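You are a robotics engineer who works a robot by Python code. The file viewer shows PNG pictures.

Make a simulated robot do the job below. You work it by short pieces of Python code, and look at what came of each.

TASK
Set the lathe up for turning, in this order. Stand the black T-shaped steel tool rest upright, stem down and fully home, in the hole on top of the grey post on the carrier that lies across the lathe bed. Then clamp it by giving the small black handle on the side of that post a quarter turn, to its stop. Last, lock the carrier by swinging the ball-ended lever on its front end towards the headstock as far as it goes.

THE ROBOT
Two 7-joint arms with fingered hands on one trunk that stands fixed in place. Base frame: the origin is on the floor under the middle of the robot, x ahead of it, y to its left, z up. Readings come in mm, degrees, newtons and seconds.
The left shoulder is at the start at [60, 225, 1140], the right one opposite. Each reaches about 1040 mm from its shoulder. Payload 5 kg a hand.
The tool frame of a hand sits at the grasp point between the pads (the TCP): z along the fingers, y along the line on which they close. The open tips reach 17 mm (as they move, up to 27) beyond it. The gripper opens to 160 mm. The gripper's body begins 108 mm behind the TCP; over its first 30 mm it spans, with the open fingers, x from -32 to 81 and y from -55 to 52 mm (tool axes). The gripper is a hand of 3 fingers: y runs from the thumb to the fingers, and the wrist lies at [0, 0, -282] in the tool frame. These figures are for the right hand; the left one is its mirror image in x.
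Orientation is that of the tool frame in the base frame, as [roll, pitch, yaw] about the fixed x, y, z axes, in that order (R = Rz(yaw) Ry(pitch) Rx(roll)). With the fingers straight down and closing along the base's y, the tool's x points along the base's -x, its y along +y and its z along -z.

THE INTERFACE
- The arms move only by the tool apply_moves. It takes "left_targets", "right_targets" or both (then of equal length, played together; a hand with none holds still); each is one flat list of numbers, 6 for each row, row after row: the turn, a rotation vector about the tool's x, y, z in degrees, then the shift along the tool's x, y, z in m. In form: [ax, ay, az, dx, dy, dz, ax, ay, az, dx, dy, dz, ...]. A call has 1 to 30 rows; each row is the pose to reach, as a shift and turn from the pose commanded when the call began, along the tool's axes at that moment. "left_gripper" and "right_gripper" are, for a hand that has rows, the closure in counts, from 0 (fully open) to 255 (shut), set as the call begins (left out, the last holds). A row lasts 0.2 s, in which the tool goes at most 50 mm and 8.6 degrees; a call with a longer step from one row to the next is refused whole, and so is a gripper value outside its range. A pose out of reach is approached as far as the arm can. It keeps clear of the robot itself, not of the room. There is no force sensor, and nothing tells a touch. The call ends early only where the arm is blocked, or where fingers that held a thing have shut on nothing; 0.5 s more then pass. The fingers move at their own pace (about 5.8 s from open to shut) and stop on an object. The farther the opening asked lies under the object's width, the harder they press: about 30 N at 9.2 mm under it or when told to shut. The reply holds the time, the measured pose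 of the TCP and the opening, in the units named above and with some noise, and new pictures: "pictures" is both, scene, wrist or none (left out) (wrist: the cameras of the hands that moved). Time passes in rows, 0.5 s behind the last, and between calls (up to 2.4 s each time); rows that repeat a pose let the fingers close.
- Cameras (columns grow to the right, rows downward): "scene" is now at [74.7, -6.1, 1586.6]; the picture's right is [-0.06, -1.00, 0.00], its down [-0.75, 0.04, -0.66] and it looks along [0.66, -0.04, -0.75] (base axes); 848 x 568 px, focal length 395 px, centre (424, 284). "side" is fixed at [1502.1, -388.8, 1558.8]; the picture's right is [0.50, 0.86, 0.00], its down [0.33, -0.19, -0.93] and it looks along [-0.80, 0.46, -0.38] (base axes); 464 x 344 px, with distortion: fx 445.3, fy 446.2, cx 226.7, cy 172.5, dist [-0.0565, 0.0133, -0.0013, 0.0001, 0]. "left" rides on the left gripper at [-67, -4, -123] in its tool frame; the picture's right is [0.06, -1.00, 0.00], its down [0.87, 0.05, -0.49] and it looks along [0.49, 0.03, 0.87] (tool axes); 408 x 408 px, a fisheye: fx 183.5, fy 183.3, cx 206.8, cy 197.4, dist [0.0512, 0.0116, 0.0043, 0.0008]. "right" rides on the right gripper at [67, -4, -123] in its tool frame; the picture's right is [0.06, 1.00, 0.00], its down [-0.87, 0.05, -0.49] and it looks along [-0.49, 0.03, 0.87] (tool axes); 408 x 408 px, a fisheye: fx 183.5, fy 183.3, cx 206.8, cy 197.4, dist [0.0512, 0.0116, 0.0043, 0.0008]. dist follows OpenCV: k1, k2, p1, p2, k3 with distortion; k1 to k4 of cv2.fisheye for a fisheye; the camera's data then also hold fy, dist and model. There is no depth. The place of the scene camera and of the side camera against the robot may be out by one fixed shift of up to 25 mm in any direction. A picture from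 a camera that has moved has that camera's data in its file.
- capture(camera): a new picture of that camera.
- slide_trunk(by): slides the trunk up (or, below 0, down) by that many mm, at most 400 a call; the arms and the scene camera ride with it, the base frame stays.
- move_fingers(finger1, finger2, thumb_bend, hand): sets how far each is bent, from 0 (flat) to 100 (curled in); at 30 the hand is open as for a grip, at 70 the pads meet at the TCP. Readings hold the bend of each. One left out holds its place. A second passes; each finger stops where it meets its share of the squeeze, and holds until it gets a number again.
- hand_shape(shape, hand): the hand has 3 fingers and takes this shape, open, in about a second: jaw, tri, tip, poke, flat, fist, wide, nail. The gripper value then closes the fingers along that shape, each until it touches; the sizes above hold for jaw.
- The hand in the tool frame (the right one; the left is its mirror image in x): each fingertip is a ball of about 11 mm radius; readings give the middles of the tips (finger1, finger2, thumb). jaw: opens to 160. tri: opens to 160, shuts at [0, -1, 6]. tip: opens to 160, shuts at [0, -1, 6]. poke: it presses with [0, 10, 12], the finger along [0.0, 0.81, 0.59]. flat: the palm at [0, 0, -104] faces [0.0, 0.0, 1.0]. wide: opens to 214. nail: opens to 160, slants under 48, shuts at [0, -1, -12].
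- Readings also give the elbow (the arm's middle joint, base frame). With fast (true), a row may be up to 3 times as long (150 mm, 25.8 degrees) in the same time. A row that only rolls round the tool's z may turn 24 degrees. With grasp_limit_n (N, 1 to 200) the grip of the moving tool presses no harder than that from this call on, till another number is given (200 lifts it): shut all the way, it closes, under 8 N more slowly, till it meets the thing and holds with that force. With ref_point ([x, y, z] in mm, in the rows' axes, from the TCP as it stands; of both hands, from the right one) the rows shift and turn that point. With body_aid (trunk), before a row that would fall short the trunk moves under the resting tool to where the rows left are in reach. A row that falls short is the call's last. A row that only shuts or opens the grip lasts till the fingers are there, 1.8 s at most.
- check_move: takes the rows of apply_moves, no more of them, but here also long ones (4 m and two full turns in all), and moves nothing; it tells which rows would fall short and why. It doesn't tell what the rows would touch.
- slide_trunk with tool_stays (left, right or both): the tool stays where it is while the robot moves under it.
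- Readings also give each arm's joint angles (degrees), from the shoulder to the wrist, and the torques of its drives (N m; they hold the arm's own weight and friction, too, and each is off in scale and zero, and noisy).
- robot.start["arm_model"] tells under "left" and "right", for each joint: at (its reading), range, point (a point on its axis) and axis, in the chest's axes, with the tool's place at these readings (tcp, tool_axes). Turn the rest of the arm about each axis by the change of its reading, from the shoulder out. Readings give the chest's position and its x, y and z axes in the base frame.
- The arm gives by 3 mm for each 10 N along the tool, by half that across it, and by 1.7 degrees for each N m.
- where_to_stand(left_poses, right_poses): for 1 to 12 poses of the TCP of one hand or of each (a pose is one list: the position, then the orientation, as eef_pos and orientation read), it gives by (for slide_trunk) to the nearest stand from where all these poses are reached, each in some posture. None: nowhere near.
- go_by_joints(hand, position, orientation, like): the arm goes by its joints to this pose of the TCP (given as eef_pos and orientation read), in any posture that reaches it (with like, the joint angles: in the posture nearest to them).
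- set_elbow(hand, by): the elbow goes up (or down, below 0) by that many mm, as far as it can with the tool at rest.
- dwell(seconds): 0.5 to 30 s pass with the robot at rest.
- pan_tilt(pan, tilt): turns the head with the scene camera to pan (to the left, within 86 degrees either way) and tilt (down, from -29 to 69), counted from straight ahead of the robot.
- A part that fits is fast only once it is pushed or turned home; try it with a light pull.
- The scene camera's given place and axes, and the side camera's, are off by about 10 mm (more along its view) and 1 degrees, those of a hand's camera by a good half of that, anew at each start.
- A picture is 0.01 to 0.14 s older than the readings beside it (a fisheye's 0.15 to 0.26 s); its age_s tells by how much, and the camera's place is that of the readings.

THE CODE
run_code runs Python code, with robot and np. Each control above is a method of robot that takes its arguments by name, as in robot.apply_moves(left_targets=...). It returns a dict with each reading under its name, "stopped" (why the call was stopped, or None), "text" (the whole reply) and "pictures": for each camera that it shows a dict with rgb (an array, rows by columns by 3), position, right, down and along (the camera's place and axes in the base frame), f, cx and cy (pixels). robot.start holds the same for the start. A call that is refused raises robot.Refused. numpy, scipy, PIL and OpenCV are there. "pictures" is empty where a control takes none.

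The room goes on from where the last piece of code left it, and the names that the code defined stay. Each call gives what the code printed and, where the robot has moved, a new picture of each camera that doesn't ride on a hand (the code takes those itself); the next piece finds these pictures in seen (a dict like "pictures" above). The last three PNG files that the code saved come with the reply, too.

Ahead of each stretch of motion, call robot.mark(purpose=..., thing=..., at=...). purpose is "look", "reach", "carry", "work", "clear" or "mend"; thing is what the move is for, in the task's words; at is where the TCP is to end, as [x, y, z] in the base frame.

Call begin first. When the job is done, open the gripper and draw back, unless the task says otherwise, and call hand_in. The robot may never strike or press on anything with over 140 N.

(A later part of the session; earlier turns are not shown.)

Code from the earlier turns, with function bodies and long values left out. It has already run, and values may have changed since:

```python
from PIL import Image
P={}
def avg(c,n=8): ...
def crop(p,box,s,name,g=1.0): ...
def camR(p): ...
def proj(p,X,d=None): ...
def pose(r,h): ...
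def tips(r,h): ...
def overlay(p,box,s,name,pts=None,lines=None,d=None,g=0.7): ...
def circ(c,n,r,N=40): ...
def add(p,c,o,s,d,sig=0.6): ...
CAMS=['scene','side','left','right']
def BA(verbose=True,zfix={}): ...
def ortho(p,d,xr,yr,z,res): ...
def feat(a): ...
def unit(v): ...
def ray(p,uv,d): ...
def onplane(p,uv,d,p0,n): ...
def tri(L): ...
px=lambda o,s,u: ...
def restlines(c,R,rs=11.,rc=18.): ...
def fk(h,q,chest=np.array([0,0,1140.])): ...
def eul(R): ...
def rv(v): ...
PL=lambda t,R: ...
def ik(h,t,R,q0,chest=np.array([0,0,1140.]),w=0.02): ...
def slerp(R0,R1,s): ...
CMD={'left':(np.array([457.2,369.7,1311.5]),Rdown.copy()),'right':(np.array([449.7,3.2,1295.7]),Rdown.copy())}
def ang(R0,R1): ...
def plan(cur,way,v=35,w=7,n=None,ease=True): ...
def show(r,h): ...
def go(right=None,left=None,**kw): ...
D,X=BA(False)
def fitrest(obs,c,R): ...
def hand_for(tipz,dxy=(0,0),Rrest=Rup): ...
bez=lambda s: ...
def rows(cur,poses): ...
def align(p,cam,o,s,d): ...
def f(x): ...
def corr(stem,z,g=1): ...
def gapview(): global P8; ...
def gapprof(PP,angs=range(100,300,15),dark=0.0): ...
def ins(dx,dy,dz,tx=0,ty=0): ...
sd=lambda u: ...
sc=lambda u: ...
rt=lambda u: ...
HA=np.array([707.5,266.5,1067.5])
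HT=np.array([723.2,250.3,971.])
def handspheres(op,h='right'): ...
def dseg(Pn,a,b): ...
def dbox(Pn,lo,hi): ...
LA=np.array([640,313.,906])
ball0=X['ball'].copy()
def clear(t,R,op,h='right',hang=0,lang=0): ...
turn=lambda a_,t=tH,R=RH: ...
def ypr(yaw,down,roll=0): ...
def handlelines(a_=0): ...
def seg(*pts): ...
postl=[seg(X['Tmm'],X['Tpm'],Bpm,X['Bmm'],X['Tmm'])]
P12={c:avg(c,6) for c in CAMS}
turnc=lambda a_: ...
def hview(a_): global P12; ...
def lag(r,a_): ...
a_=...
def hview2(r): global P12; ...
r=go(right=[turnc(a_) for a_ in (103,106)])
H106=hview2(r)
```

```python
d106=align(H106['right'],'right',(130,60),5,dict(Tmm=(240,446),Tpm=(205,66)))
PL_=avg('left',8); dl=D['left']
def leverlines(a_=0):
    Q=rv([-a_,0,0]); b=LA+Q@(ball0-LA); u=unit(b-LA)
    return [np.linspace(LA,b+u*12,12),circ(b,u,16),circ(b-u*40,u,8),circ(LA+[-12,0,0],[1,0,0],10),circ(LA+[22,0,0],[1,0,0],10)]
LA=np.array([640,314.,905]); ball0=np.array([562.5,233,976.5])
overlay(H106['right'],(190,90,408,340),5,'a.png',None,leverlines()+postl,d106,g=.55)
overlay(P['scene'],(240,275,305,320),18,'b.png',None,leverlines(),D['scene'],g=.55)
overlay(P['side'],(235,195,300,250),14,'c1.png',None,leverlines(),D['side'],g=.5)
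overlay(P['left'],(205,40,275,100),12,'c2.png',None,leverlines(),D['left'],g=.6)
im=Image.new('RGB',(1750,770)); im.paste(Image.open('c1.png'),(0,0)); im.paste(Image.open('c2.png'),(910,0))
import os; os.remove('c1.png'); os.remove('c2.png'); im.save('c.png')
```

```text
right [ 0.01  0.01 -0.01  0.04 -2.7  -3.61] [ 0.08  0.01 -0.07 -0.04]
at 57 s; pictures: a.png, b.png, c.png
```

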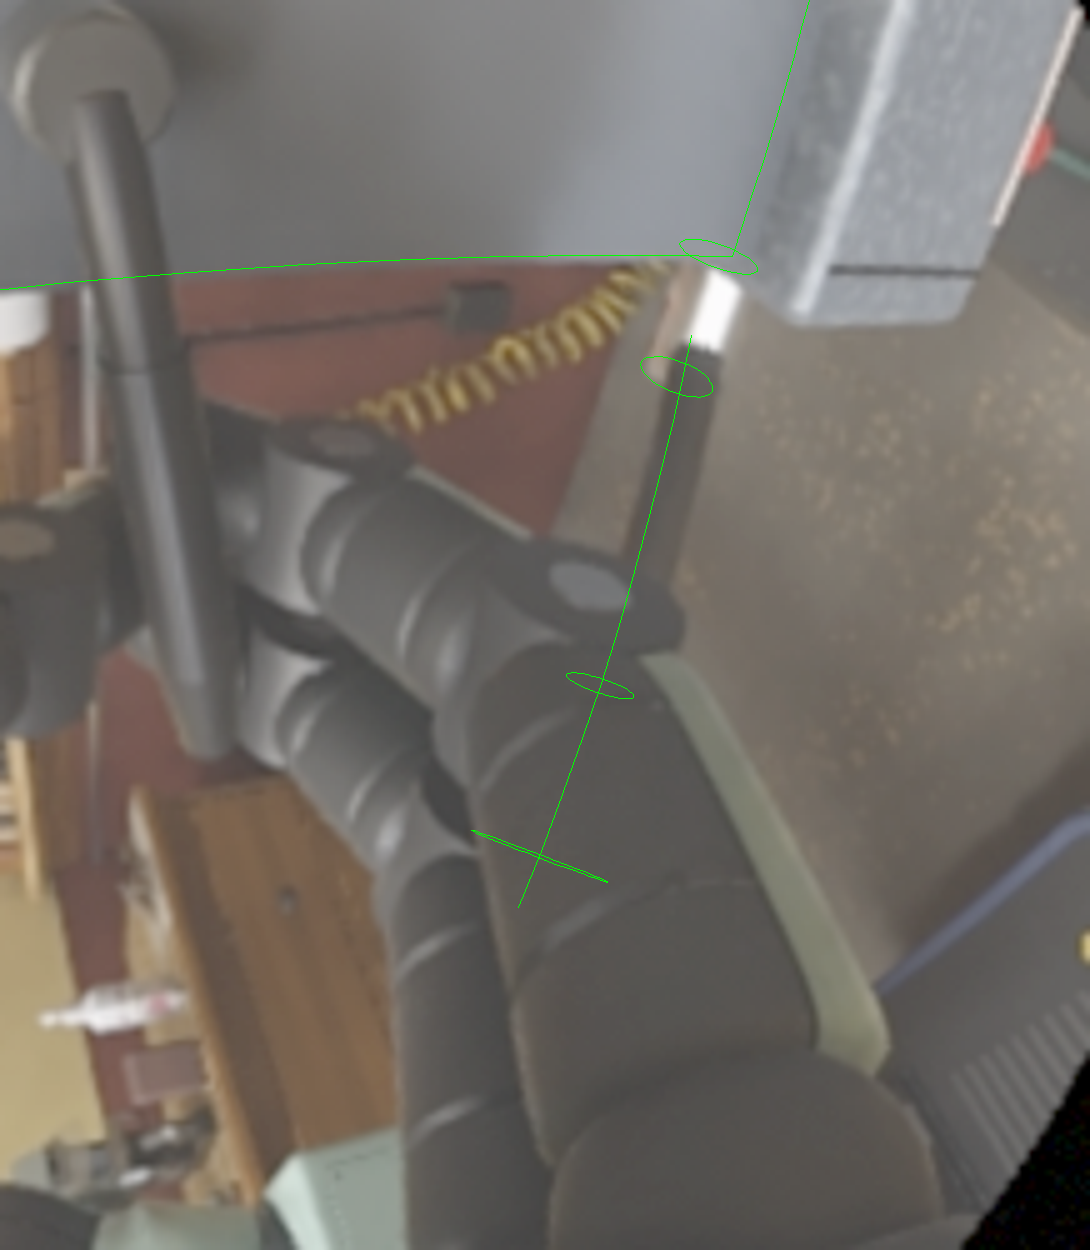

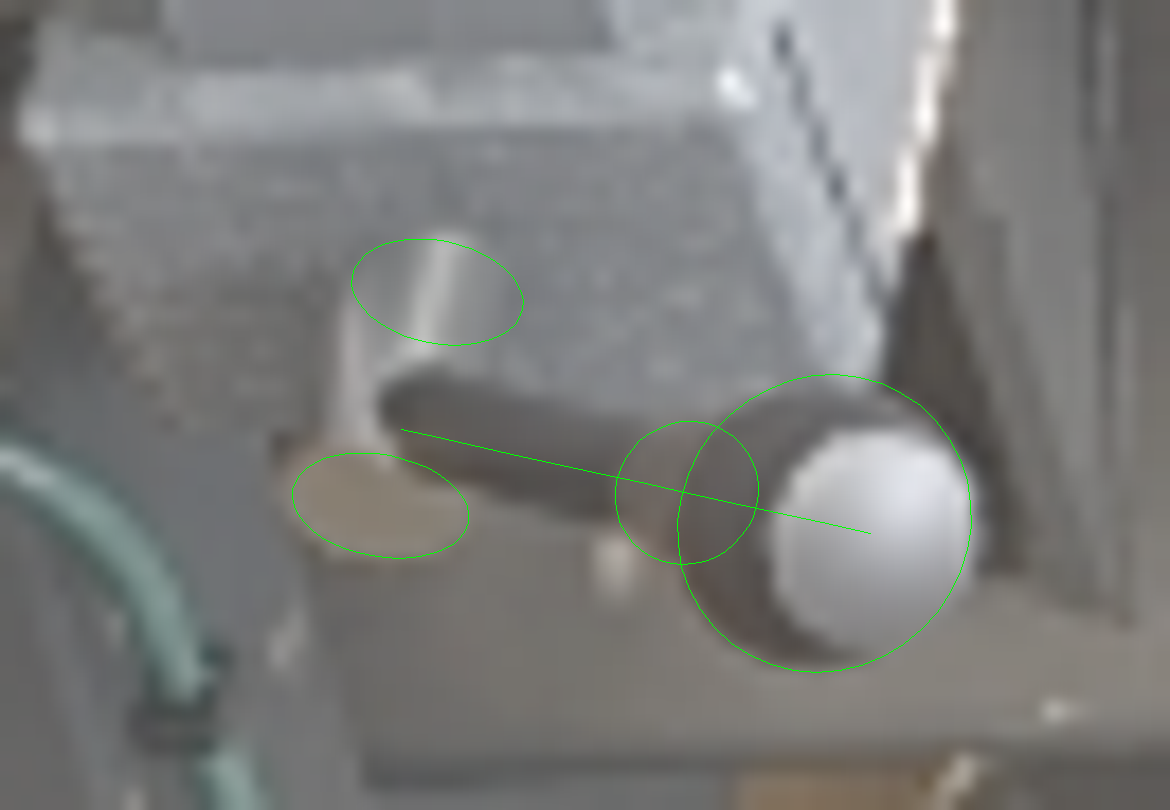

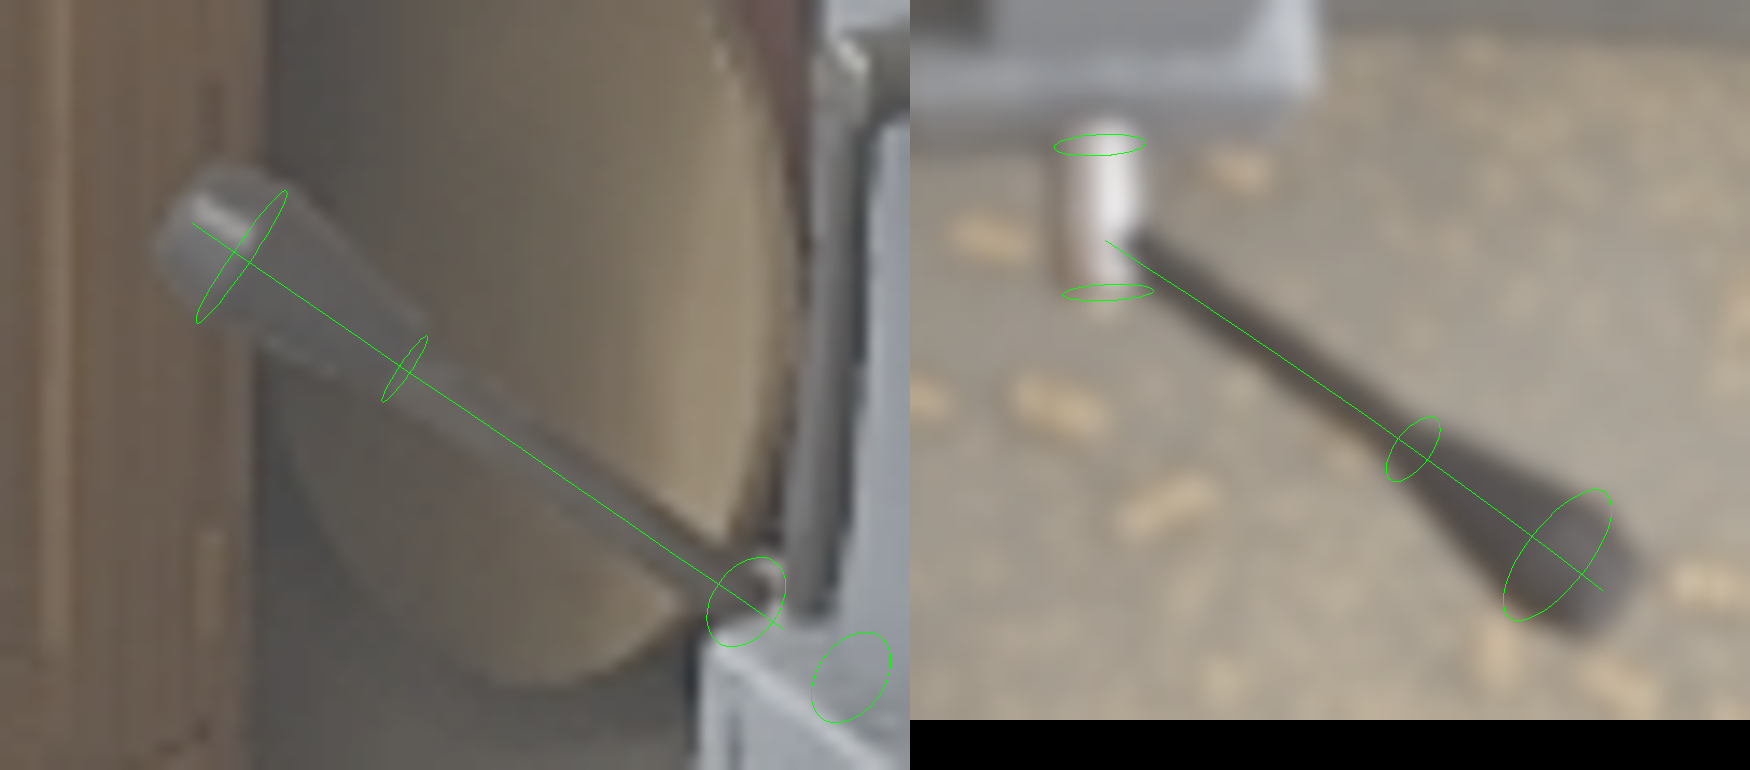

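```python
LA=np.array([640,314.,904]); ball0=np.array([562.5,233,976.5])
zl=unit(LA-ball0); yl=unit(np.cross([-1,0,0],ball0-LA)); RL=np.c_[np.cross(yl,zl),yl,zl]; RL=rv([-6,0,0])@RL; tL=ball0+zl*6; print(RL)
swing=lambda a_,t=None,A=None:((LA if A is None else A)+rv([-a_,0,0])@((tL if t is None else t)-(LA if A is None else A)),rv([-a_,0,0])@RL)
# right: release and retreat
tr,Rr_=turnc(96); tr=tr+[0,3,0]; zr=Rr_[:,2]
rel=[(turnc(101)[0]+[0,2,0],turnc(101)[1]),(turnc(98)[0]+[0,3,0],turnc(98)[1]),(tr,Rr_),(tr-zr*1,Rr_),(tr-zr*4,Rr_),(tr-zr*10,Rr_),(tr-zr*20,Rr_),(tr-zr*36,Rr_),(tr-zr*58,Rr_)]
Rpark=(np.array([610,-110,1190.]),rv([0,0,-25])@rv([-15,0,0])@Rr_)
ret=rel+plan(rel[-1],[(np.array([650,100,1100.]),slerp(Rr_,Rpark[1],.25)),Rpark],n=13)
q=np.array(r['right_joint angles'])
for i,(t,R) in enumerate(ret):
    q,e=ik('right',t,R,q); c_=clear(t,R,40,hang=90); print(i,t.round(0),q.round(0),round(e,1),fk('right',q)[2][[3,5]].round(0).tolist(),min(c_.items(),key=lambda k:k[1]))
preL=tL-RL[:,2]*55
lp=plan(CMD['left'],[(np.array([505,290,1130.]),slerp(CMD['left'][1],RL,.7)),(preL,RL)],v=30,w=6)
q=np.array(r['left_joint angles'])
for i,(t,R) in enumerate(lp):
    q,e=ik('left',t,R,q); c_=clear(t,R,160-min(105,i*6),'left',hang=90); print(i,t.round(0),q.round(0),round(e,1),fk('left',q)[2][[3,5]].round(0).tolist(),min(c_.items(),key=lambda k:k[1]))
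for a_ in range(0,141,14):
    t,R=swing(a_); q,e=ik('left',t,R,q); c_=clear(t,R,26,'left',hang=90,lang=a_); c_.pop('lever'); print(a_,t.round(0),q.round(0),round(e,1),fk('left',q)[2][[3,5]].round(0).tolist(),min(c_.items(),key=lambda k:k[1]))
print(robot.check_move(right_targets=rows(CMD['right'],ret))['text'])
pl=[CMD['left']]+lp[1::2]+[swing(a_) for a_ in range(0,141,14)]
print(len(pl),robot.check_move(left_targets=rows(CMD['left'],pl),right_targets=rows(CMD['right'],[Rpark]*len(pl)))['text'])
```

```text
[[-0.81  0.    0.58]
 [ 0.39  0.74  0.55]
 [-0.43  0.67 -0.6 ]]
0 [ 636.  263. 1067.] [-1. 69. 32. 71. 25. 57. 53.] 0.0 [[446.0, -240.0, 1255.0], [682.0, -9.0, 1124.0]] ('handle', 1)
1 [ 636.  264. 1063.] [-0. 69. 32. 72. 25. 55. 51.] 0.0 [[447.0, -242.0, 1254.0], [679.0, -8.0, 1123.0]] ('handle', 6)
2 [ 636.  264. 1061.] [-0. 69. 33. 73. 25. 54. 49.] 0.0 [[447.0, -244.0, 1254.0], [677.0, -8.0, 1122.0]] ('handle', 8)
3 [ 636.  263. 1061.] [ 0. 69. 33. 73. 25. 54. 49.] 0.0 [[447.0, -245.0, 1254.0], [678.0, -9.0, 1122.0]] ('handle', 8)
4 [ 636.  260. 1062.] [ 0. 69. 33. 73. 25. 54. 49.] 0.0 [[446.0, -247.0, 1255.0], [678.0, -12.0, 1122.0]] ('handle', 7)
5 [ 637.  254. 1063.] [ 1. 68. 33. 73. 25. 55. 49.] 0.0 [[445.0, -251.0, 1257.0], [679.0, -18.0, 1124.0]] ('handle', 5)
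6 [ 639.  244. 1065.] [ 2. 68. 33. 74. 24. 56. 49.] 0.0 [[444.0, -258.0, 1259.0], [680.0, -28.0, 1126.0]] ('handle', 6)
7 [ 641.  229. 1069.] [ 3. 67. 33. 74. 24. 57. 48.] 0.0 [[442.0, -268.0, 1263.0], [683.0, -43.0, 1129.0]] ('handle', 14)
8 [ 644.  208. 1073.] [ 5. 65. 32. 75. 23. 59. 48.] 0.0 [[439.0, -282.0, 1268.0], [686.0, -64.0, 1134.0]] ('bar', 31)
9 [ 646.  196. 1076.] [ 6. 64. 32. 77. 23. 59. 48.] 0.0 [[435.0, -291.0, 1274.0], [684.0, -76.0, 1138.0]] ('bar', 34)
10 [ 648.  173. 1081.] [ 7. 61. 32. 79. 23. 58. 48.] 0.0 [[428.0, -307.0, 1285.0], [680.0, -98.0, 1147.0]] ('bar', 42)
11 [ 649.  144. 1088.] [10. 58. 32. 82. 24. 58. 48.] 0.0 [[416.0, -327.0, 1300.0], [674.0, -128.0, 1158.0]] ('bar', 57)
12 [ 650.  114. 1096.] [12. 55. 31. 85. 24. 58. 49.] 0.0 [[403.0, -346.0, 1315.0], [667.0, -156.0, 1171.0]] ('bar', 74)
13 [ 650.   85. 1105.] [14. 51. 31. 87. 25. 58. 49.] 0.0 [[387.0, -363.0, 1332.0], [657.0, -184.0, 1186.0]] ('bar', 96)
14 [ 648.   56. 1114.] [17. 47. 31. 90. 25. 58. 50.] 0.0 [[368.0, -378.0, 1351.0], [645.0, -211.0, 1203.0]] ('bar', 121)
15 [ 645.   28. 1125.] [19. 43. 30. 93. 26. 57. 51.] 0.0 [[347.0, -390.0, 1371.0], [631.0, -237.0, 1220.0]] ('blank', 141)
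16 [ 641.    0. 1136.] [20. 38. 29. 96. 27. 57. 52.] 0.0 [[325.0, -400.0, 1389.0], [615.0, -261.0, 1238.0]] ('blank', 158)
17 [ 635.  -27. 1148.] [22. 34. 29. 98. 27. 58. 53.] 0.0 [[301.0, -407.0, 1408.0], [599.0, -285.0, 1257.0]] ('blank', 177)
18 [ 628.  -54. 1161.] [ 24.  30.  28. 100.  27.  59.  54.] 0.0 [[277.0, -411.0, 1425.0], [582.0, -307.0, 1276.0]] ('blank', 197)
19 [ 620.  -81. 1174.] [ 26.  26.  27. 102.  27.  60.  55.] 0.0 [[252.0, -413.0, 1442.0], [565.0, -328.0, 1296.0]] ('blank', 219)
20 [ 614. -100. 1184.] [ 27.  22.  27. 103.  26.  61.  56.] 0.0 [[232.0, -412.0, 1453.0], [551.0, -344.0, 1311.0]] ('blank', 237)
21 [ 610. -110. 1190.] [ 28.  21.  26. 103.  26.  62.  56.] 0.0 [[222.0, -411.0, 1459.0], [543.0, -351.0, 1319.0]] ('blank', 247)
0 [ 471.  530. 1296.] [ 16.  -6.  -7.  87. -36.  86.  39.] 0.0 [[57.0, 367.0, 1518.0], [373.0, 525.0, 1560.0]] ('bar', 228)
1 [ 472.  510. 1288.] [ 15.  -8.  -4.  92. -37.  81.  45.] 0.0 [[44.0, 362.0, 1519.0], [371.0, 497.0, 1550.0]] ('bar', 222)
2 [ 474.  485. 1276.] [ 14. -10.  -1.  98. -40.  75.  52.] 0.0 [[30.0, 356.0, 1520.0], [369.0, 461.0, 1536.0]] ('bar', 215)
3 [ 477.  460. 1262.] [ 13. -12.   2. 104. -43.  71.  59.] 0.0 [[19.0, 352.0, 1521.0], [367.0, 425.0, 1520.0]] ('bar', 208)
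4 [ 480.  436. 1248.] [ 13. -12.   5. 109. -46.  66.  67.] 0.0 [[13.0, 349.0, 1521.0], [366.0, 390.0, 1502.0]] ('bar', 201)
5 [ 483.  412. 1233.] [ 12. -13.   9. 114. -50.  62.  76.] 0.0 [[11.0, 346.0, 1522.0], [364.0, 355.0, 1482.0]] ('bar', 196)
6 [ 486.  389. 1217.] [ 12. -12.  13. 119. -55.  59.  85.] 0.0 [[14.0, 344.0, 1523.0], [363.0, 321.0, 1461.0]] ('handle', 181)
7 [ 490.  367. 1200.] [ 12. -11.  17. 123. -62.  57.  95.] 0.0 [[21.0, 344.0, 1524.0], [362.0, 288.0, 1439.0]] ('handle', 160)
8 [ 494.  345. 1183.] [ 11.  -9.  21. 127. -69.  57. 105.] 0.0 [[35.0, 345.0, 1525.0], [361.0, 256.0, 1415.0]] ('handle', 140)
9 [ 498.  325. 1164.] [ 10.  -6.  24. 130. -78.  58. 115.] 0.0 [[55.0, 347.0, 1525.0], [361.0, 225.0, 1390.0]] ('handle', 121)
10 [ 502.  304. 1145.] [  8.  -2.  27. 133. -87.  62. 125.] 0.0 [[83.0, 349.0, 1523.0], [360.0, 195.0, 1363.0]] ('handle', 105)
11 [ 506.  285. 1125.] [  5.   3.  28. 135. -95.  67. 133.] 0.0 [[118.0, 349.0, 1520.0], [360.0, 166.0, 1335.0]] ('handle', 93)
12 [ 511.  267. 1104.] [   2.    9.   29.  137. -102.   72.  140.] 0.0 [[157.0, 345.0, 1513.0], [361.0, 141.0, 1306.0]] ('lever', 78)
13 [ 516.  251. 1081.] [  -1.   15.   28.  137. -109.   78.  145.] 0.0 [[198.0, 335.0, 1503.0], [363.0, 117.0, 1276.0]] ('lever', 58)
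14 [ 522.  236. 1058.] [  -4.   22.   26.  138. -115.   83.  150.] 0.0 [[238.0, 320.0, 1490.0], [365.0, 95.0, 1246.0]] ('lever', 42)
15 [ 527.  222. 1034.] [  -7.   28.   24.  137. -120.   88.  153.] 0.0 [[275.0, 299.0, 1473.0], [367.0, 74.0, 1214.0]] ('lever', 32)
16 [ 532.  212. 1016.] [ -10.   33.   22.  137. -124.   91.  155.] 0.0 [[300.0, 281.0, 1459.0], [369.0, 60.0, 1190.0]] ('lever', 31)
17 [ 534.  207. 1006.] [ -11.   35.   21.  136. -125.   93.  156.] 0.0 [[313.0, 271.0, 1451.0], [370.0, 53.0, 1177.0]] ('lever', 31)
0 [566. 237. 973.] [  -6.   38.   17.  134. -132.   90.  158.] 0.0 [[336.0, 284.0, 1428.0], [402.0, 83.0, 1143.0]] ('handle', 35)
14 [566. 256. 990.] [   5.   27.   23.  136. -126.   70.  164.] 0.0 [[276.0, 346.0, 1459.0], [402.0, 147.0, 1192.0]] ('handle', 38)
28 [ 566.  278. 1001.] [  17.   18.   25.  137. -119.   46.  169.] 0.0 [[213.0, 380.0, 1480.0], [402.0, 222.0, 1224.0]] ('handle', 53)
42 [ 566.  303. 1007.] [  27.   12.   22.  135. -110.   20.  172.] 0.0 [[170.0, 394.0, 1489.0], [402.0, 302.0, 1237.0]] ('handle', 42)
56 [ 566.  328. 1007.] [-14.  13. -36. 132. -91. -16. 172.] 5.1 [[180.0, 351.0, 1504.0], [398.0, 381.0, 1225.0]] ('handle', 48)
70 [ 566.  353. 1000.] [ 35.  14.   5. 130. -90. -26. 172.] 25.0 [[173.0, 425.0, 1471.0], [383.0, 443.0, 1185.0]] ('handle', 69)
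84 [566. 375. 988.] [ 64.  23.  28. 128. -90. -32. 172.] 48.9 [[160.0, 497.0, 1421.0], [367.0, 487.0, 1132.0]] ('carrier', 87)
98 [566. 393. 971.] [ 76.  34.  38. 126. -90. -36. 172.] 75.6 [[142.0, 555.0, 1357.0], [351.0, 511.0, 1073.0]] ('carrier', 87)
112 [566. 407. 950.] [ 84.  45.  44. 125. -90. -38. 172.] 103.8 [[118.0, 598.0, 1283.0], [337.0, 516.0, 1015.0]] ('carrier', 91)
126 [566. 415. 926.] [ 90.  58.  49. 124. -90. -37. 172.] 132.1 [[90.0, 623.0, 1200.0], [326.0, 504.0, 962.0]] ('carrier', 93)
140 [566. 418. 901.] [ 95.  71.  54. 124. -90. -33. 172.] 158.9 [[58.0, 627.0, 1109.0], [319.0, 480.0, 919.0]] ('carrier', 90)
every row is in reach
right fingertips at the last pose, as now bent (base frame): [[625.0, -113.0, 1182.0], [596.0, -105.0, 1177.0], [610.0, -109.0, 1190.0]]
21 every row is in reach
left fingertips at the last pose, as now bent (base frame): [[582.0, 408.0, 811.0], [558.0, 390.0, 813.0], [569.0, 425.0, 993.0]]
right fingertips at the last pose, as now bent (base frame): [[625.0, -113.0, 1182.0], [596.0, -105.0, 1177.0], [610.0, -109.0, 1190.0]]
at 57 s; pictures: scene, side
```

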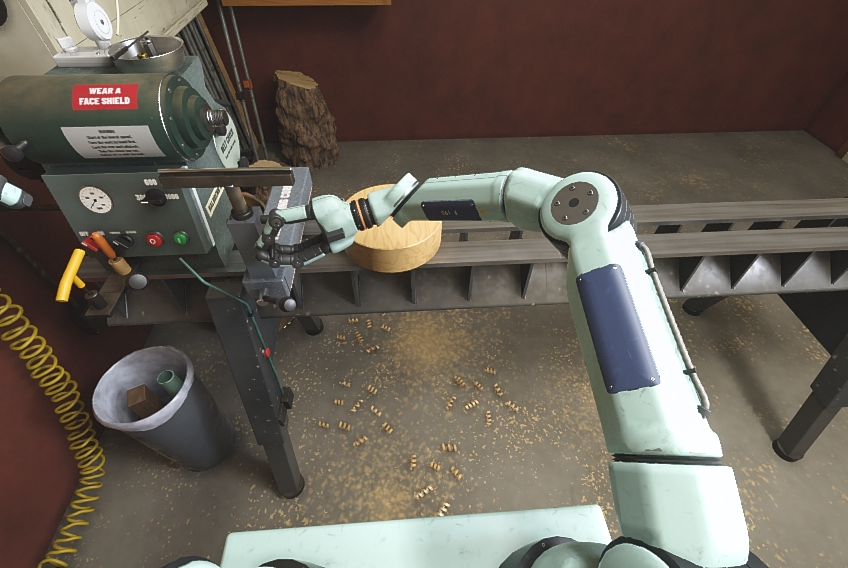

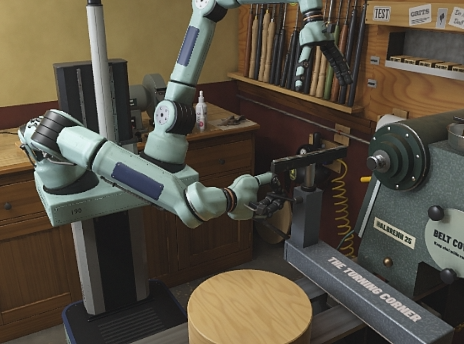

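```python
RL0=RL.copy(); RL=RL0@rv([0,0,180])
R0l=CMD['left'][1]; print(ang(R0l,RL))
Rs=lambda s:slerp(R0l,RL0,s)@rv([0,0,180*s])
lp=plan(CMD['left'],[(np.array([482,440,1240.]),Rs(.33)),(np.array([500,320,1150.]),Rs(.66)),(preL,RL)],v=30,w=8)
print(len(lp))
ret2=plan(rel[-1],[(np.array([650,100,1100.]),slerp(Rr_,Rpark[1],.25)),Rpark],n=14); ret2+= [ret2[-1]]*(len(lp)-len(ret2))
q=np.array(r['left_joint angles'])
for i,(t,R) in enumerate(lp):
    op=160-min(105,i*5.5)
    q,e=ik('left',t,R,q); c_=clear(t,R,op,'left',hang=90)
    SL=handspheres(op,'left'); SR=handspheres(50); WL=t+SL[:,:3]@R.T; WR=ret2[i][0]+SR[:,:3]@ret2[i][1].T
    print(i,t.round(0),q.round(0),round(e,1),fk('left',q)[2][[3,5]].round(0).tolist(),min(c_.items(),key=lambda k:k[1]),round((np.linalg.norm(WL[:,None]-WR,axis=2)-SL[:,3:]-SR[:,3]).min()))
for a_ in range(0,141,14):
    t,R=swing(a_); q,e=ik('left',t,R,q); c_=clear(t,R,26,'left',hang=90,lang=a_); c_.pop('lever'); print(a_,t.round(0),q.round(0),round(e,1),fk('left',q)[2][[3,5]].round(0).tolist(),min(c_.items(),key=lambda k:k[1]))
pl=[CMD['left']]+lp[1::2]+[swing(a_) for a_ in range(0,141,14)]
print(len(pl),robot.check_move(left_targets=rows(CMD['left'],pl),right_targets=rows(CMD['right'],[Rpark]*len(pl)))['text'])
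```

```text
160.71905542191593
28
0 [ 470.  536. 1298.] [ 16.  -5.  -7.  85. -36.  87.  35.] 0.0 [[62.0, 369.0, 1517.0], [374.0, 533.0, 1563.0]] ('head', 228) 318
1 [ 471.  528. 1294.] [ 15.  -6.  -6.  87. -37.  85.  33.] 0.0 [[57.0, 367.0, 1518.0], [375.0, 519.0, 1559.0]] ('head', 220) 327
2 [ 472.  517. 1288.] [ 14.  -7.  -5.  90. -39.  82.  29.] 0.0 [[50.0, 364.0, 1519.0], [376.0, 500.0, 1552.0]] ('head', 210) 340
3 [ 474.  506. 1281.] [ 13.  -8.  -4.  94. -41.  80.  27.] 0.0 [[42.0, 362.0, 1519.0], [376.0, 481.0, 1545.0]] ('head', 201) 354
4 [ 475.  495. 1275.] [ 12.  -9.  -3.  97. -43.  77.  24.] 0.0 [[35.0, 360.0, 1520.0], [375.0, 462.0, 1536.0]] ('head', 194) 370
5 [ 476.  483. 1268.] [ 11. -10.  -2. 100. -44.  74.  21.] 0.0 [[29.0, 358.0, 1520.0], [374.0, 444.0, 1527.0]] ('head', 187) 386
6 [ 478.  471. 1260.] [ 10. -11.  -1. 104. -46.  71.  19.] 0.0 [[23.0, 357.0, 1520.0], [371.0, 425.0, 1517.0]] ('head', 182) 402
7 [ 480.  459. 1252.] [  9. -12.   0. 107. -48.  68.  16.] 0.0 [[17.0, 356.0, 1519.0], [368.0, 408.0, 1506.0]] ('bar', 174) 409
8 [ 481.  447. 1244.] [  8. -12.   1. 110. -50.  65.  14.] 0.0 [[12.0, 355.0, 1519.0], [365.0, 390.0, 1495.0]] ('bar', 162) 405
9 [ 483.  434. 1236.] [  7. -13.   2. 113. -53.  63.  12.] 0.0 [[10.0, 355.0, 1519.0], [364.0, 372.0, 1484.0]] ('bar', 153) 401
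10 [ 485.  421. 1227.] [  6. -12.   4. 116. -56.  62.  10.] 0.0 [[13.0, 355.0, 1519.0], [366.0, 351.0, 1473.0]] ('bar', 147) 397
11 [ 486.  407. 1218.] [  5. -12.   6. 118. -60.  61.   9.] 0.0 [[17.0, 355.0, 1520.0], [366.0, 330.0, 1461.0]] ('bar', 143) 394
12 [ 488.  393. 1208.] [  4. -11.   8. 121. -64.  61.   8.] 0.0 [[22.0, 355.0, 1520.0], [367.0, 309.0, 1448.0]] ('bar', 140) 389
13 [ 490.  379. 1198.] [  4. -10.  10. 123. -68.  61.   7.] 0.0 [[28.0, 355.0, 1521.0], [366.0, 288.0, 1434.0]] ('bar', 139) 382
14 [ 492.  365. 1188.] [  3.  -9.  12. 126. -72.  60.   6.] 0.0 [[36.0, 354.0, 1522.0], [365.0, 267.0, 1420.0]] ('bar', 138) 370
15 [ 494.  350. 1176.] [  2.  -8.  13. 128. -76.  60.   6.] 0.0 [[45.0, 354.0, 1522.0], [363.0, 248.0, 1404.0]] ('bar', 136) 361
16 [ 497.  336. 1165.] [  1.  -6.  15. 130. -81.  60.   5.] 0.0 [[57.0, 354.0, 1523.0], [361.0, 230.0, 1388.0]] ('handle', 129) 346
17 [ 499.  323. 1153.] [  0.  -4.  16. 133. -85.  61.   4.] 0.0 [[70.0, 353.0, 1523.0], [359.0, 213.0, 1370.0]] ('handle', 114) 330
18 [ 502.  310. 1140.] [ -1.  -1.  18. 134. -90.  63.   3.] 0.0 [[90.0, 351.0, 1522.0], [361.0, 193.0, 1354.0]] ('handle', 100) 313
19 [ 505.  296. 1126.] [ -3.   3.  19. 135. -94.  67.   1.] 0.0 [[115.0, 348.0, 1521.0], [364.0, 173.0, 1336.0]] ('handle', 89) 295
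20 [ 509.  284. 1111.] [ -4.   7.  19. 136. -99.  70.  -2.] 0.0 [[141.0, 342.0, 1518.0], [366.0, 154.0, 1317.0]] ('handle', 75) 279
21 [ 512.  271. 1096.] [  -6.   11.   19.  136. -103.   73.   -4.] 0.0 [[169.0, 334.0, 1513.0], [368.0, 135.0, 1297.0]] ('handle', 62) 263
22 [ 516.  258. 1080.] [  -9.   15.   19.  137. -107.   77.   -7.] 0.0 [[196.0, 323.0, 1507.0], [369.0, 117.0, 1275.0]] ('handle', 55) 247
23 [ 520.  245. 1063.] [ -11.   19.   18.  137. -111.   80.  -10.] 0.0 [[223.0, 309.0, 1499.0], [370.0, 100.0, 1252.0]] ('lever', 45) 233
24 [ 524.  233. 1046.] [ -13.   24.   16.  137. -115.   82.  -13.] 0.0 [[249.0, 292.0, 1490.0], [371.0, 84.0, 1229.0]] ('lever', 34) 222
25 [ 529.  221. 1028.] [ -16.   29.   14.  137. -118.   84.  -17.] 0.0 [[274.0, 273.0, 1479.0], [371.0, 69.0, 1205.0]] ('lever', 28) 214
26 [ 532.  211. 1014.] [ -18.   32.   13.  136. -121.   86.  -19.] 0.0 [[290.0, 257.0, 1470.0], [371.0, 58.0, 1186.0]] ('lever', 29) 208
27 [ 534.  207. 1006.] [ -19.   34.   12.  136. -122.   87.  -20.] 0.0 [[299.0, 248.0, 1464.0], [370.0, 53.0, 1176.0]] ('lever', 31) 204
0 [566. 237. 973.] [ -14.   37.    9.  134. -128.   83.  -18.] 0.0 [[325.0, 259.0, 1442.0], [402.0, 83.0, 1143.0]] ('handle', 45)
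14 [566. 256. 990.] [  -4.   26.   13.  136. -124.   65.  -13.] 0.0 [[269.0, 322.0, 1471.0], [402.0, 147.0, 1192.0]] ('handle', 51)
28 [ 566.  278. 1001.] [   6.   16.   13.  137. -119.   42.   -8.] 0.0 [[210.0, 361.0, 1489.0], [402.0, 222.0, 1224.0]] ('handle', 40)
42 [ 566.  303. 1007.] [  16.   11.   10.  135. -111.   17.   -5.] 0.0 [[171.0, 380.0, 1495.0], [402.0, 302.0, 1237.0]] ('handle', 31)
56 [ 566.  328. 1007.] [  17.   10.   -2.  131. -116.   -8.   12.] 0.0 [[164.0, 390.0, 1493.0], [402.0, 383.0, 1230.0]] ('handle', 44)
70 [ 566.  353. 1000.] [  28.   14.   -3.  125. -108.  -30.   14.] 0.0 [[178.0, 416.0, 1475.0], [402.0, 460.0, 1203.0]] ('handle', 71)
84 [566. 375. 988.] [  37.   21.   -2.  118. -103.  -50.   21.] 0.0 [[202.0, 452.0, 1442.0], [402.0, 528.0, 1159.0]] ('post', 84)
98 [566. 393. 971.] [ 46.  30.   0. 110. -99. -67.  30.] 0.0 [[222.0, 495.0, 1393.0], [402.0, 583.0, 1100.0]] ('carrier', 91)
112 [566. 407. 950.] [ 53.  40.   4. 102. -95. -80.  39.] 0.0 [[233.0, 536.0, 1329.0], [402.0, 623.0, 1029.0]] ('carrier', 89)
126 [566. 415. 926.] [ 60.  50.   9.  94. -92. -91.  49.] 0.0 [[235.0, 570.0, 1255.0], [402.0, 644.0, 951.0]] ('carrier', 91)
140 [566. 418. 901.] [  64.   62.   14.   86.  -89. -100.   59.] 0.0 [[230.0, 589.0, 1175.0], [402.0, 645.0, 869.0]] ('carrier', 95)
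26 every row is in reach
left fingertips at the last pose, as now bent (base frame): [[557.0, 416.0, 993.0], [582.0, 433.0, 991.0], [569.0, 400.0, 811.0]]
right fingertips at the last pose, as now bent (base frame): [[625.0, -113.0, 1182.0], [596.0, -105.0, 1177.0], [610.0, -109.0, 1190.0]]
at 57 s; pictures: scene, side
```

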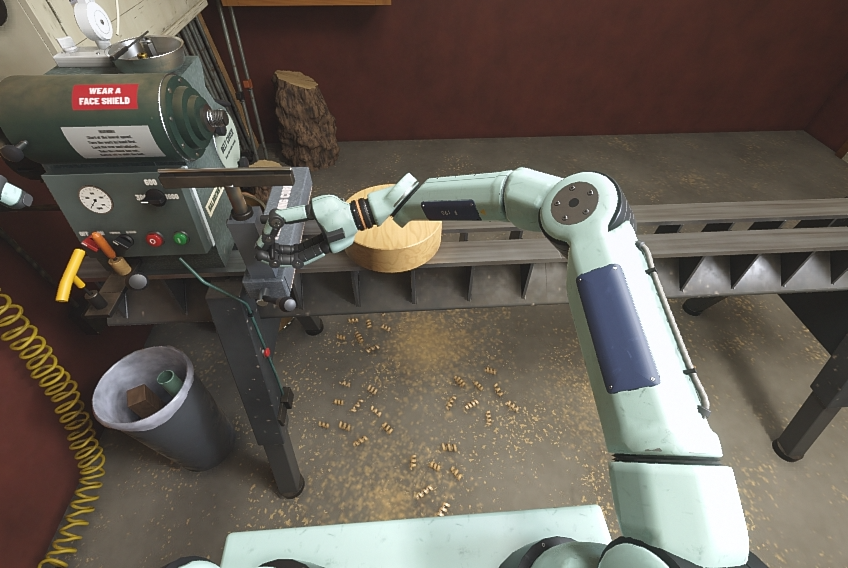

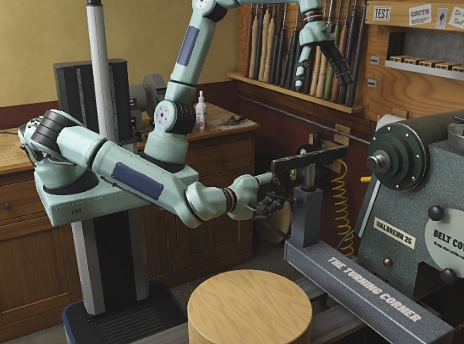

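```python
rel=[(turnc(102)[0]+[0,2,0],turnc(102)[1]),(turnc(99)[0]+[0,3,0],turnc(99)[1]),(turnc(97)[0]+[0,3,0],turnc(97)[1]),(tr,Rr_)]+[(tr-zr*d+[0,0,-min(d*.3,5)],Rr_) for d in (1,4,10,20,36,58)]
robot.mark(purpose='clear',thing='small black handle on the side of the post',at=[float(x) for x in rel[-1][0]])
r=go(right=rel,right_gripper=165)
Hrel=hview2(r)
```

```text
right t 59.3 stopped None pos [ 643.3  209.2 1068. ] err [-1.02  1.66 -0.42] rot err [ 0.14  0.22 -0.01] open 56.3
   tips [[14.6, 38.4, 6.4], [-14.5, 39.5, 5.7], [-0.2, -40.1, 5.3]] q [4.4, 65.4, 32.0, 75.3, 23.5, 58.8, 47.1] tau [-6.84, -32.97, 11.37, -3.51, 1.22, 1.37, -0.18] chest 1140.1
at 59 s; pictures: scene, side, a.png, b.png
```

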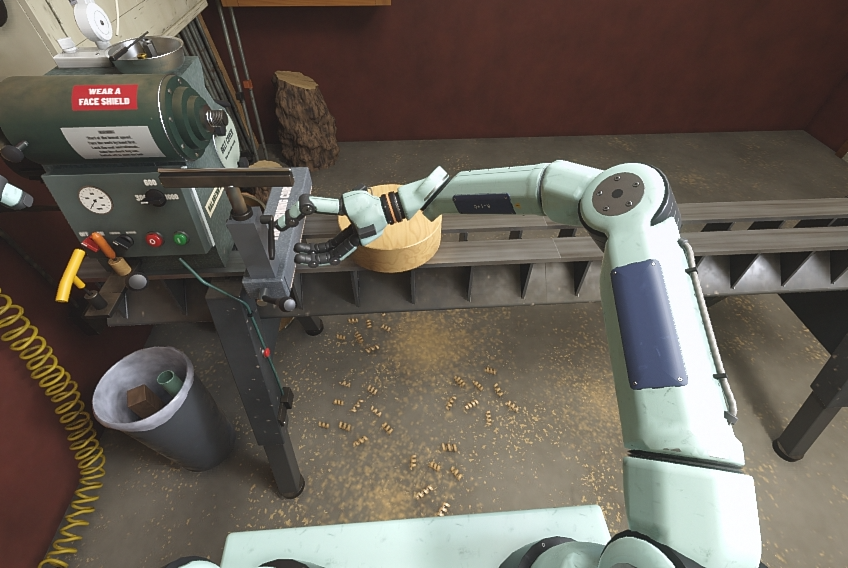

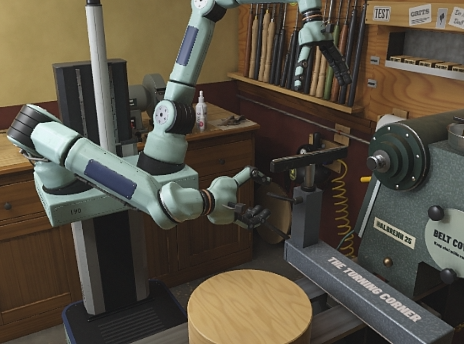

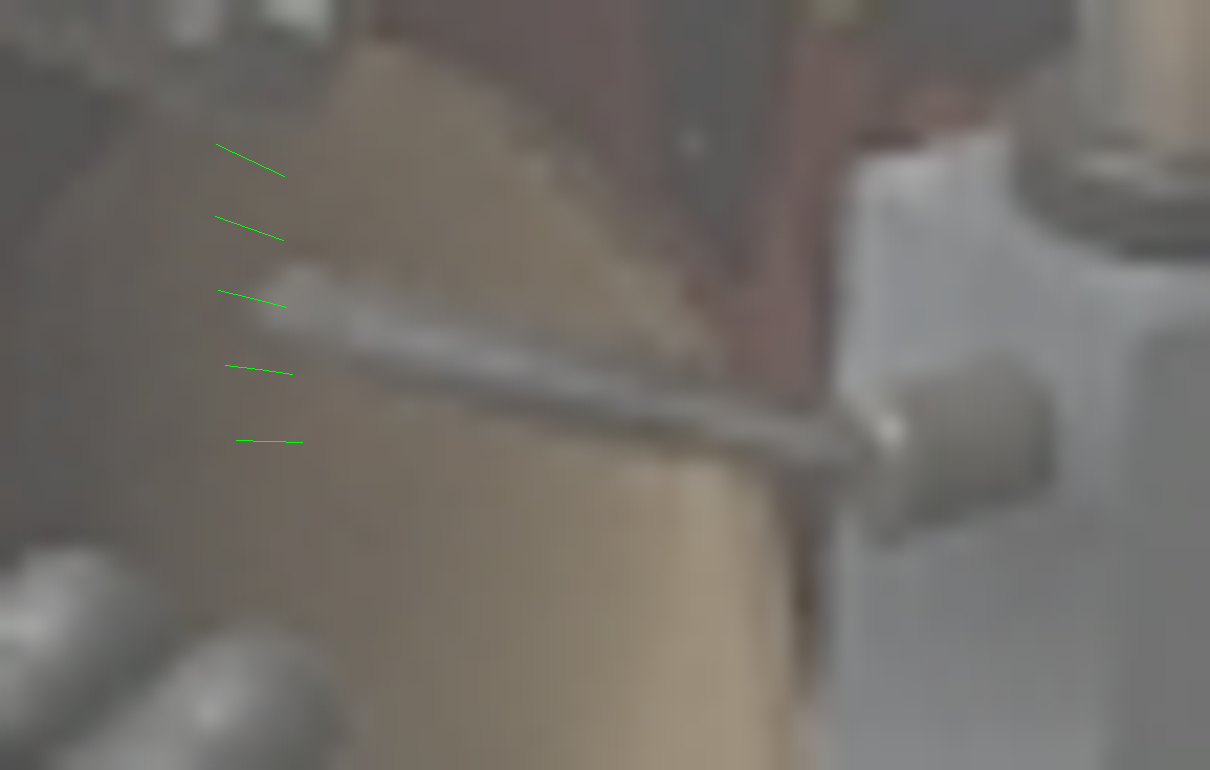

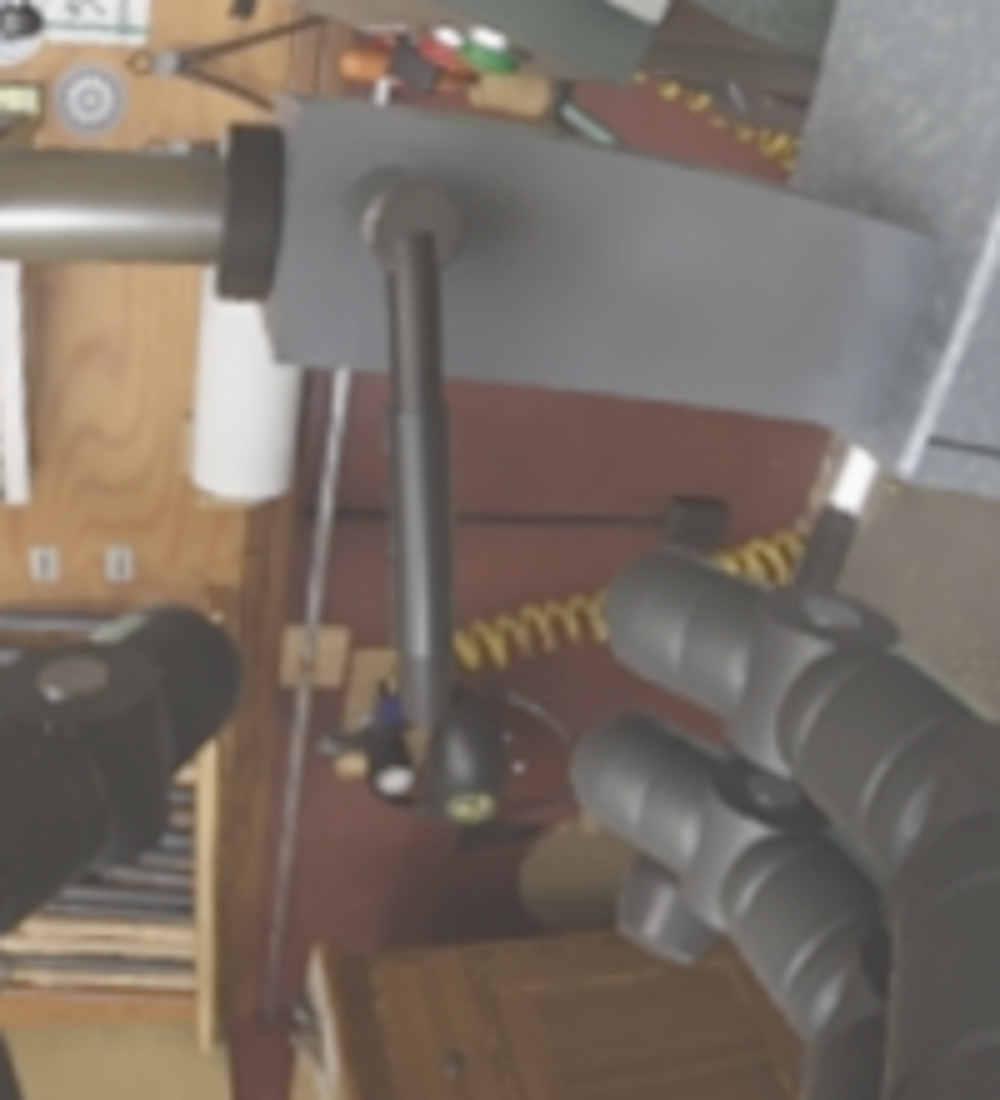

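```python
ret2=plan(CMD['right'],[(np.array([650,100,1100.]),slerp(Rr_,Rpark[1],.25)),Rpark],n=16); ret2+= [ret2[-1]]*(len(lp)-len(ret2))
ck=robot.check_move(left_targets=rows(CMD['left'],lp),right_targets=rows(CMD['right'],ret2))['text']; print(ck)
if ck.startswith('every'):
    robot.mark(purpose='reach',thing='ball-ended lever on the front end of the carrier',at=[float(x) for x in tL])
    r=go(left=lp,right=ret2,left_gripper=165,right_gripper=0)
    P13={c:avg(c,6) for c in CAMS}
    overlay(P13['left'],(60,60,360,360),4,'a.png',tips(r,'left'),leverlines()+postl+handlelines(90),D['left'],g=.6)
    overlay(P13['side'],(200,150,330,260),9,'b.png',tips(r,'left'),leverlines(),D['side'],g=.55)
    overlay(P13['right'],(130,130,330,330),5,'c.png',tips(r,'left'),leverlines(),D['right'],g=.6)
```

```text
every row is in reach
left fingertips at the last pose, as now bent (base frame): [[526.0, 147.0, 937.0], [550.0, 135.0, 950.0], [537.0, 277.0, 1066.0]]
right fingertips at the last pose, as now bent (base frame): [[622.0, -126.0, 1153.0], [593.0, -118.0, 1153.0], [615.0, -88.0, 1223.0]]
right t 65.4 stopped None pos [ 609.2 -110.  1189.5] err [-0.8  0.  -0.5] rot err [ 0.12 -0.18 -0.12] open 159.4
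   tips [[15.8, 91.3, 6.9], [-14.7, 91.6, 6.5], [-0.2, -92.0, 5.1]] q [26.8, 20.2, 25.1, 103.6, 26.8, 61.9, 55.4] tau [-4.07, -22.84, 8.27, -5.6, 1.28, 1.02, -0.22] chest 1139.9
left t 65.4 stopped None pos [ 535.7  205.1 1007.2] err [ 1.64 -1.48  0.77] rot err [-0.17 -0.27  0.06] open 56.0
   tips [[-15.3, 38.5, 5.9], [15.2, 37.7, 5.9], [-0.2, -40.2, 5.0]] q [-17.3, 33.9, 14.0, 135.9, -122.3, 87.8, -21.0] tau [-5.66, -18.36, 3.7, -2.93, -0.46, 0.85, 0.07] chest 1139.9
at 65 s; pictures: scene, side, a.png, b.png, c.png
```

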